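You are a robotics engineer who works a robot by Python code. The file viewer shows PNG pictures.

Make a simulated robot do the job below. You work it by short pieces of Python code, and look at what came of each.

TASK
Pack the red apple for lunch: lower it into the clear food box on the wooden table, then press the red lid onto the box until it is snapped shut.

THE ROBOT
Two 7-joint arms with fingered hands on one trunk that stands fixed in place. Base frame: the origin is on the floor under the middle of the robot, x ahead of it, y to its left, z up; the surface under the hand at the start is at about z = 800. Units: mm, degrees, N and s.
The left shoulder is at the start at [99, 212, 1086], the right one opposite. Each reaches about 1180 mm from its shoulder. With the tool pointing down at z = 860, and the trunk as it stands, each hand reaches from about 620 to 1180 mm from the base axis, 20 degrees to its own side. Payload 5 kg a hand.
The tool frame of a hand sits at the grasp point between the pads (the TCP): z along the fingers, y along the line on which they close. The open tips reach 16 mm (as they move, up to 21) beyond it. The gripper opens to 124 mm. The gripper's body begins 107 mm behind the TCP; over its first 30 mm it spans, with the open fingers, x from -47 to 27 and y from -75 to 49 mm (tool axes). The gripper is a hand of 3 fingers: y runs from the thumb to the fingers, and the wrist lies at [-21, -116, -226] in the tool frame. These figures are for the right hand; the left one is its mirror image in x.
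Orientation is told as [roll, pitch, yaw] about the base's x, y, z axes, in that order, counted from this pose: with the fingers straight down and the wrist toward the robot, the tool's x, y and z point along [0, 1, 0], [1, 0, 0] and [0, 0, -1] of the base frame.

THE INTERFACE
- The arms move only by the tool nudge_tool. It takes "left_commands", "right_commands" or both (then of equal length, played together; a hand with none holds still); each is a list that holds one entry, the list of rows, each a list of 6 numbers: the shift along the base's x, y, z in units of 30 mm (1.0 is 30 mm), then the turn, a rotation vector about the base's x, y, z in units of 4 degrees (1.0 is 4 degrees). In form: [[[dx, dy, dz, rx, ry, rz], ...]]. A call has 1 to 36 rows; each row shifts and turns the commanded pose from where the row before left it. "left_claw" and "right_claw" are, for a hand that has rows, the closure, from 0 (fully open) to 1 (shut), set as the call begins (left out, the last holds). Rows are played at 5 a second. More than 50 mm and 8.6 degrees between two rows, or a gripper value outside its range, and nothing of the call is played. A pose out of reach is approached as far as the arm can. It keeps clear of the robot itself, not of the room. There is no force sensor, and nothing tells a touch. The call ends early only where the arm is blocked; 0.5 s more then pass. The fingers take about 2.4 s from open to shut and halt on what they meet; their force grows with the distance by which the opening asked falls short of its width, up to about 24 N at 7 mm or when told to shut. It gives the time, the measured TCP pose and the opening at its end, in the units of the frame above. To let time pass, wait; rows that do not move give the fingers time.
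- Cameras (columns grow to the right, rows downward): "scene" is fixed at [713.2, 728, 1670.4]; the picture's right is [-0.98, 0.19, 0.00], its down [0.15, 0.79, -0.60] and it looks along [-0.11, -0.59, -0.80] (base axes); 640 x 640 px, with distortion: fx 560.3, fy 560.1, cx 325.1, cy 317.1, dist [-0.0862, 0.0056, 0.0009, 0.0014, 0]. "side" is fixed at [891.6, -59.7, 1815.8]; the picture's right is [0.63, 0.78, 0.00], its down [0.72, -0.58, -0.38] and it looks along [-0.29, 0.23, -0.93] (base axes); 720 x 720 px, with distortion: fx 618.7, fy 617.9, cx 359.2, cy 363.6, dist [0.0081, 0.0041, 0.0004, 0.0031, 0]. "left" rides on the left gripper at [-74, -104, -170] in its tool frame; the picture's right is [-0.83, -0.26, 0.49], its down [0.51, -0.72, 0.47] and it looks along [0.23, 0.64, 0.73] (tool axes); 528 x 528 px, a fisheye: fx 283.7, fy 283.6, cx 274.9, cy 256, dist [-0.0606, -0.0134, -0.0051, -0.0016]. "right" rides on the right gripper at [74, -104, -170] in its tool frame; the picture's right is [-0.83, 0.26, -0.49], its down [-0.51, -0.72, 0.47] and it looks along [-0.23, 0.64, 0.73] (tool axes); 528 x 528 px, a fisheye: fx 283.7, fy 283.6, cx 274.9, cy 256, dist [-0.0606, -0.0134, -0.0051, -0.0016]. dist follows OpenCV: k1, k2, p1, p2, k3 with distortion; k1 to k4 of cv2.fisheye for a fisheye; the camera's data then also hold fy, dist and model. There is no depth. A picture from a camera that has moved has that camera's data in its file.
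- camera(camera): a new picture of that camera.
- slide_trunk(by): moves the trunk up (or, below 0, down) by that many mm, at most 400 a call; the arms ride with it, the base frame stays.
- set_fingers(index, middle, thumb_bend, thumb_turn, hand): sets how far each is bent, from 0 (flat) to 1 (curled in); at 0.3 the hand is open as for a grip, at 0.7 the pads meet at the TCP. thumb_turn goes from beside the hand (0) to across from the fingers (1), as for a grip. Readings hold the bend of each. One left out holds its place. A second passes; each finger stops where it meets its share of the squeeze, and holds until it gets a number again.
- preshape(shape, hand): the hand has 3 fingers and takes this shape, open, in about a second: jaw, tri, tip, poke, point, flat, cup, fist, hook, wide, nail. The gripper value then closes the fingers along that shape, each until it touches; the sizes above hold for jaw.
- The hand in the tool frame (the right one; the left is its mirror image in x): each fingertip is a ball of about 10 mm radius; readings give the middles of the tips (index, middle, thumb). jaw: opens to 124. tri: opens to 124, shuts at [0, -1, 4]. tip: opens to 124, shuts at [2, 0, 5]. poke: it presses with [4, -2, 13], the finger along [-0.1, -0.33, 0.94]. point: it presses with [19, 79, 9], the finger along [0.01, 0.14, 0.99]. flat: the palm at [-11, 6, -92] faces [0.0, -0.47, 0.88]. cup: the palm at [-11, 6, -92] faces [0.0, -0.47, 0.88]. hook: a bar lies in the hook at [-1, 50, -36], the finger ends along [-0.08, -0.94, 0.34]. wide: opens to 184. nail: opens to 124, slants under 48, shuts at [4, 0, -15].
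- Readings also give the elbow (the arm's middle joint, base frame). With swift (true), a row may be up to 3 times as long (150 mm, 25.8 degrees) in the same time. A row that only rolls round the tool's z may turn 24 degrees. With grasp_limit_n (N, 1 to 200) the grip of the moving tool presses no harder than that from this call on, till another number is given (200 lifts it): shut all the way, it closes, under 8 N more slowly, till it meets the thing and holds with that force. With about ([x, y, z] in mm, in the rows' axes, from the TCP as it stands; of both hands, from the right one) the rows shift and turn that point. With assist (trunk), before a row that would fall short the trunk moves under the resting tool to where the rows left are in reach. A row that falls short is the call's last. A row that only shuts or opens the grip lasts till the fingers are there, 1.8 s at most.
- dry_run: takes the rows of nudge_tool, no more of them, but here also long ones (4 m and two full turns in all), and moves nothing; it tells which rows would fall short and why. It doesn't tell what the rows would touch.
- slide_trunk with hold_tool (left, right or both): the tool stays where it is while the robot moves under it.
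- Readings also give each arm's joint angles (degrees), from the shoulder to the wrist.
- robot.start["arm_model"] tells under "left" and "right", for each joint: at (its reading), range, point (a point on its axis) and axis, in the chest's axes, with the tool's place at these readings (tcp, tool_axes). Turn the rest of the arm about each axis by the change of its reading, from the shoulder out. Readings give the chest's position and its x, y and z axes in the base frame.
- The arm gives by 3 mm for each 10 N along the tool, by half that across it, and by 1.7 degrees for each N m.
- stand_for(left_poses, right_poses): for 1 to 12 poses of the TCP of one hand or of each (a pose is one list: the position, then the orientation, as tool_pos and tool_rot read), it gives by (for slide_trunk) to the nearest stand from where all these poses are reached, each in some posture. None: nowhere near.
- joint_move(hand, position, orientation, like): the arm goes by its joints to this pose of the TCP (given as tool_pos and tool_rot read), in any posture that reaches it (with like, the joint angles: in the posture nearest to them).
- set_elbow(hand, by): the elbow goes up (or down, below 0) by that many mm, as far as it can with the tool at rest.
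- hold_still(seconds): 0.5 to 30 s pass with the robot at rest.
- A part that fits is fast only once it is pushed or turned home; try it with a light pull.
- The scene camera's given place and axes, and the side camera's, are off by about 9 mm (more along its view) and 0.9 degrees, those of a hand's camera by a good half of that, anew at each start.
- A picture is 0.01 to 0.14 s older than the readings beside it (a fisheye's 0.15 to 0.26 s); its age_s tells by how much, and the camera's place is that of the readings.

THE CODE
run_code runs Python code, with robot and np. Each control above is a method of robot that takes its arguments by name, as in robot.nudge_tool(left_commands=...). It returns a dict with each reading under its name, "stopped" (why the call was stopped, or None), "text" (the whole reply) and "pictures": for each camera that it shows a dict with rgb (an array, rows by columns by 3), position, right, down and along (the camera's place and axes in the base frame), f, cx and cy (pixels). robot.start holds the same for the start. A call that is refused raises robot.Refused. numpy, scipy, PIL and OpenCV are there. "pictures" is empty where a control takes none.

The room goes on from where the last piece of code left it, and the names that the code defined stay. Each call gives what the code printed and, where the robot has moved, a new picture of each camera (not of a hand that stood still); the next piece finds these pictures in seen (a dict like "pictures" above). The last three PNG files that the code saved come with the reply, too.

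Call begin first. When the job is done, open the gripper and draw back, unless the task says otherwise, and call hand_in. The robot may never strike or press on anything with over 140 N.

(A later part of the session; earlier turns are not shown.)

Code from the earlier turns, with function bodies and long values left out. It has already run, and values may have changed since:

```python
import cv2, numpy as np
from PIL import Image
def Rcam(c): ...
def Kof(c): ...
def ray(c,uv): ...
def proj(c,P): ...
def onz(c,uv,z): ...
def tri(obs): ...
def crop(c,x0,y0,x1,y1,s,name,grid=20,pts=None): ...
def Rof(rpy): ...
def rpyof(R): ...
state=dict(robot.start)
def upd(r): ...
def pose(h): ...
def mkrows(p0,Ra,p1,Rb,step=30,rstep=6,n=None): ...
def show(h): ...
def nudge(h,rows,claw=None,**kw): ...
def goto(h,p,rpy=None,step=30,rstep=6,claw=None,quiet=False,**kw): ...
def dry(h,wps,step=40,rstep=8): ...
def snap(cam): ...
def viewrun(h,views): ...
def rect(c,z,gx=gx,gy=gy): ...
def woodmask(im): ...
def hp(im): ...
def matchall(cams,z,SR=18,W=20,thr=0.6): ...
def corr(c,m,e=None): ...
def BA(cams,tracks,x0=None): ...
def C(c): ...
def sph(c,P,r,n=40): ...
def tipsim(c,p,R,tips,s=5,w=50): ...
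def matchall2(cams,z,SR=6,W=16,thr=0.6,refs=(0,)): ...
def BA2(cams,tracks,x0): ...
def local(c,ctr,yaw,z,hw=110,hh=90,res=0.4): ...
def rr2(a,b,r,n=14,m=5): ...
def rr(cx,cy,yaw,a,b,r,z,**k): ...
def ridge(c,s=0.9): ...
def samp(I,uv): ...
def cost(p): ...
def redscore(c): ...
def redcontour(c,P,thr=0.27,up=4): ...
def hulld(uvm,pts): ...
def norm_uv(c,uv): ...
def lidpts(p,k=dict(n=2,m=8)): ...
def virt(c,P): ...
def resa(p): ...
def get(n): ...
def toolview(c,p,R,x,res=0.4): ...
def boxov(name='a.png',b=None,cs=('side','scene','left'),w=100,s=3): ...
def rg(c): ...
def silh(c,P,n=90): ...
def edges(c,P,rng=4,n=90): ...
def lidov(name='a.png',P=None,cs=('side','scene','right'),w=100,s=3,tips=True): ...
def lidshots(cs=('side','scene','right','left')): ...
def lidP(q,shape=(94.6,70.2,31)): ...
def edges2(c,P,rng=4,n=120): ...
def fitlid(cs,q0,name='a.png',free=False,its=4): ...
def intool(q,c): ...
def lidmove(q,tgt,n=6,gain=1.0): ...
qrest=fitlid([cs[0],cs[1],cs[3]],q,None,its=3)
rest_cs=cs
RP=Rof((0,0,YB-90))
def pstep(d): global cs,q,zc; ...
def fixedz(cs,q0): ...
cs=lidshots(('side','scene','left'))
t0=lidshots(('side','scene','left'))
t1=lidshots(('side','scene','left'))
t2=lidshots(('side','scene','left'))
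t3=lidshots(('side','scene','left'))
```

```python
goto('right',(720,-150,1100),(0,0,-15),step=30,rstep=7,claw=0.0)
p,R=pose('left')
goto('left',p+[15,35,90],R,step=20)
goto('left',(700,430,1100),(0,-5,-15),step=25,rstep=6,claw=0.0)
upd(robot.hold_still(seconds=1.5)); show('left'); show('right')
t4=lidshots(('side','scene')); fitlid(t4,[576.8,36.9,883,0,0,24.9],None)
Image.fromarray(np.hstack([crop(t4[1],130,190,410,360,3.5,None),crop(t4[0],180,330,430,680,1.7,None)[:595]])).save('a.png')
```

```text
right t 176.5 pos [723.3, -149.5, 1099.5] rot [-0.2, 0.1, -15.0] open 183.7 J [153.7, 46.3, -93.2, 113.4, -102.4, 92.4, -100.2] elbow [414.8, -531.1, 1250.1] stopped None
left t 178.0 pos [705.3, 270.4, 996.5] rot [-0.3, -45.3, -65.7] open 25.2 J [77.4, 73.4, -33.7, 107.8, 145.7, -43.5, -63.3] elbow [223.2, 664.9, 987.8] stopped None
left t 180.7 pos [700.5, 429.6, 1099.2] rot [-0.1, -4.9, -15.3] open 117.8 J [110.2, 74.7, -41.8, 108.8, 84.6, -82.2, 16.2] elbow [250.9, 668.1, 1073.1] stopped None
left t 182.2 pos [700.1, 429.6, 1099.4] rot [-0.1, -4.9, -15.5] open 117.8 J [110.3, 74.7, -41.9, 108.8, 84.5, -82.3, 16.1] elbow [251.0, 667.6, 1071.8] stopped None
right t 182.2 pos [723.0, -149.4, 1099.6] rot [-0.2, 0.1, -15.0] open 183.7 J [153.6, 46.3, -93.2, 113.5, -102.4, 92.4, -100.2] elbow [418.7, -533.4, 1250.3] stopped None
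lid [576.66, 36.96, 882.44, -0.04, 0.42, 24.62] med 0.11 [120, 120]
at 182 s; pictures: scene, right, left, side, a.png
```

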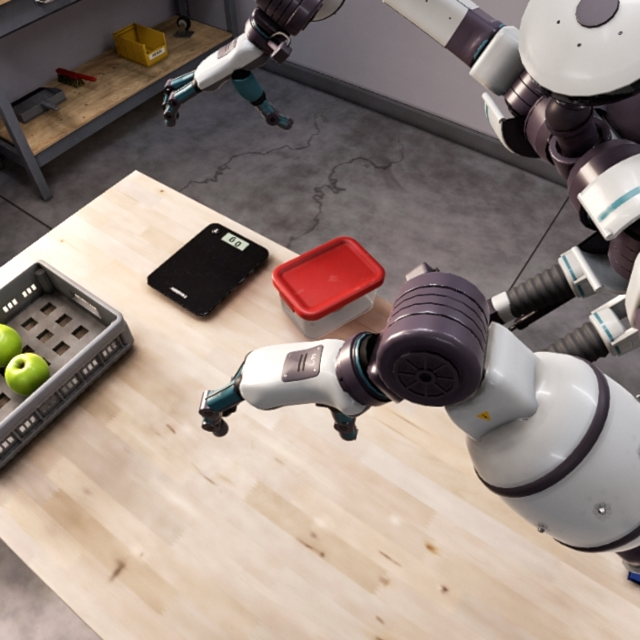

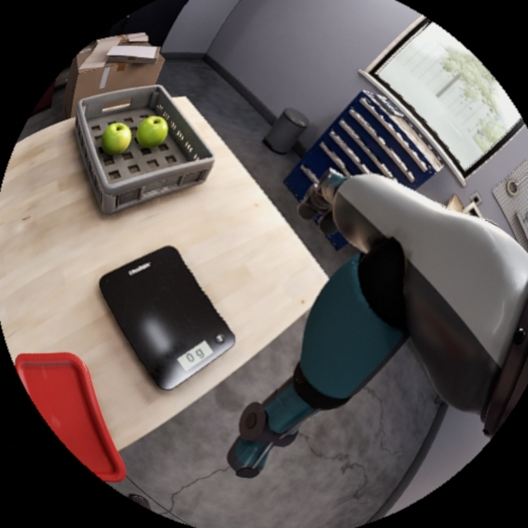

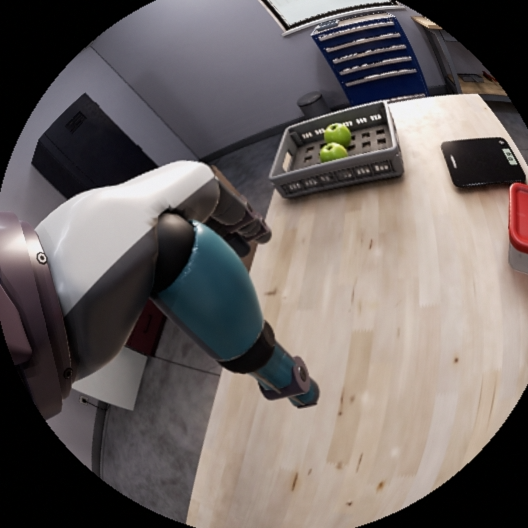

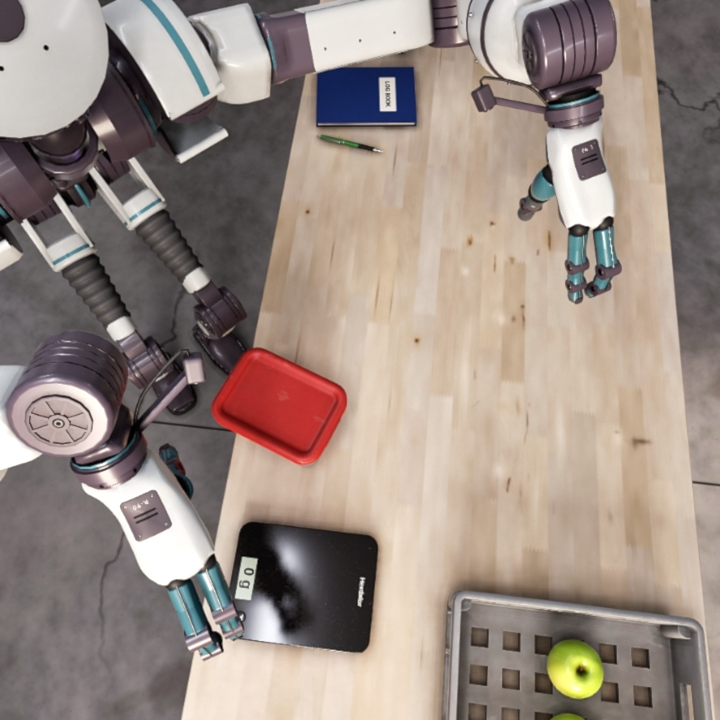

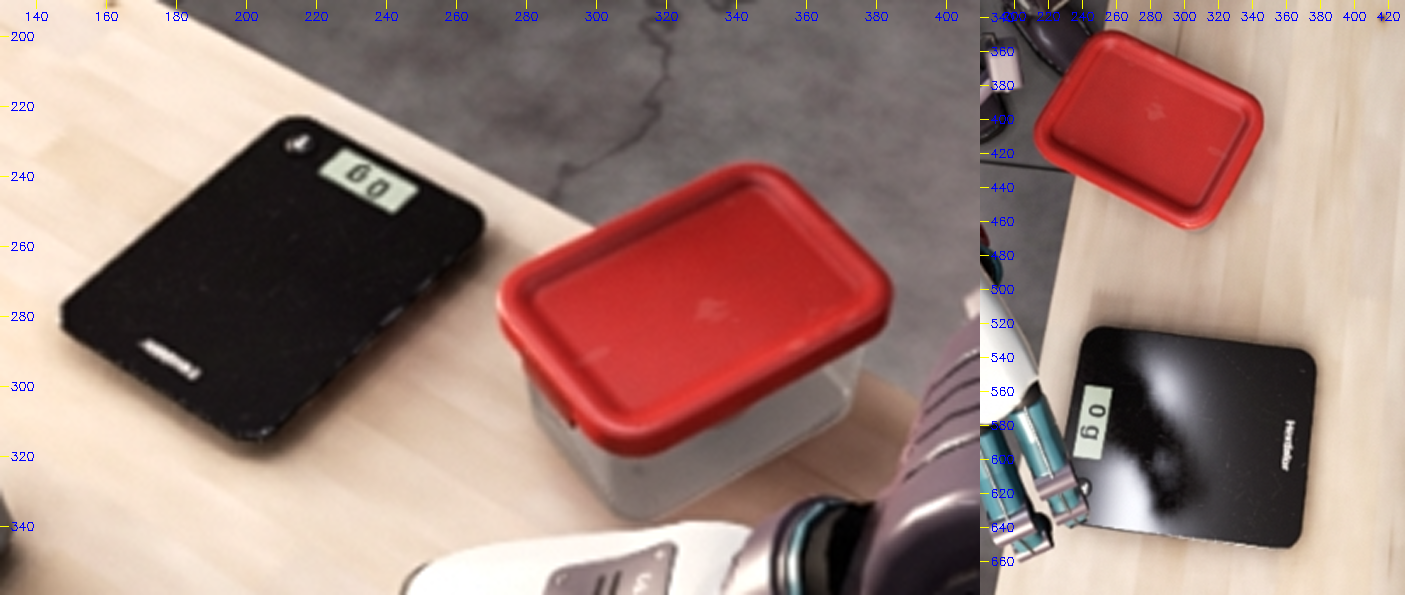

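Request:
hand_in()

```text
Handed in.
```

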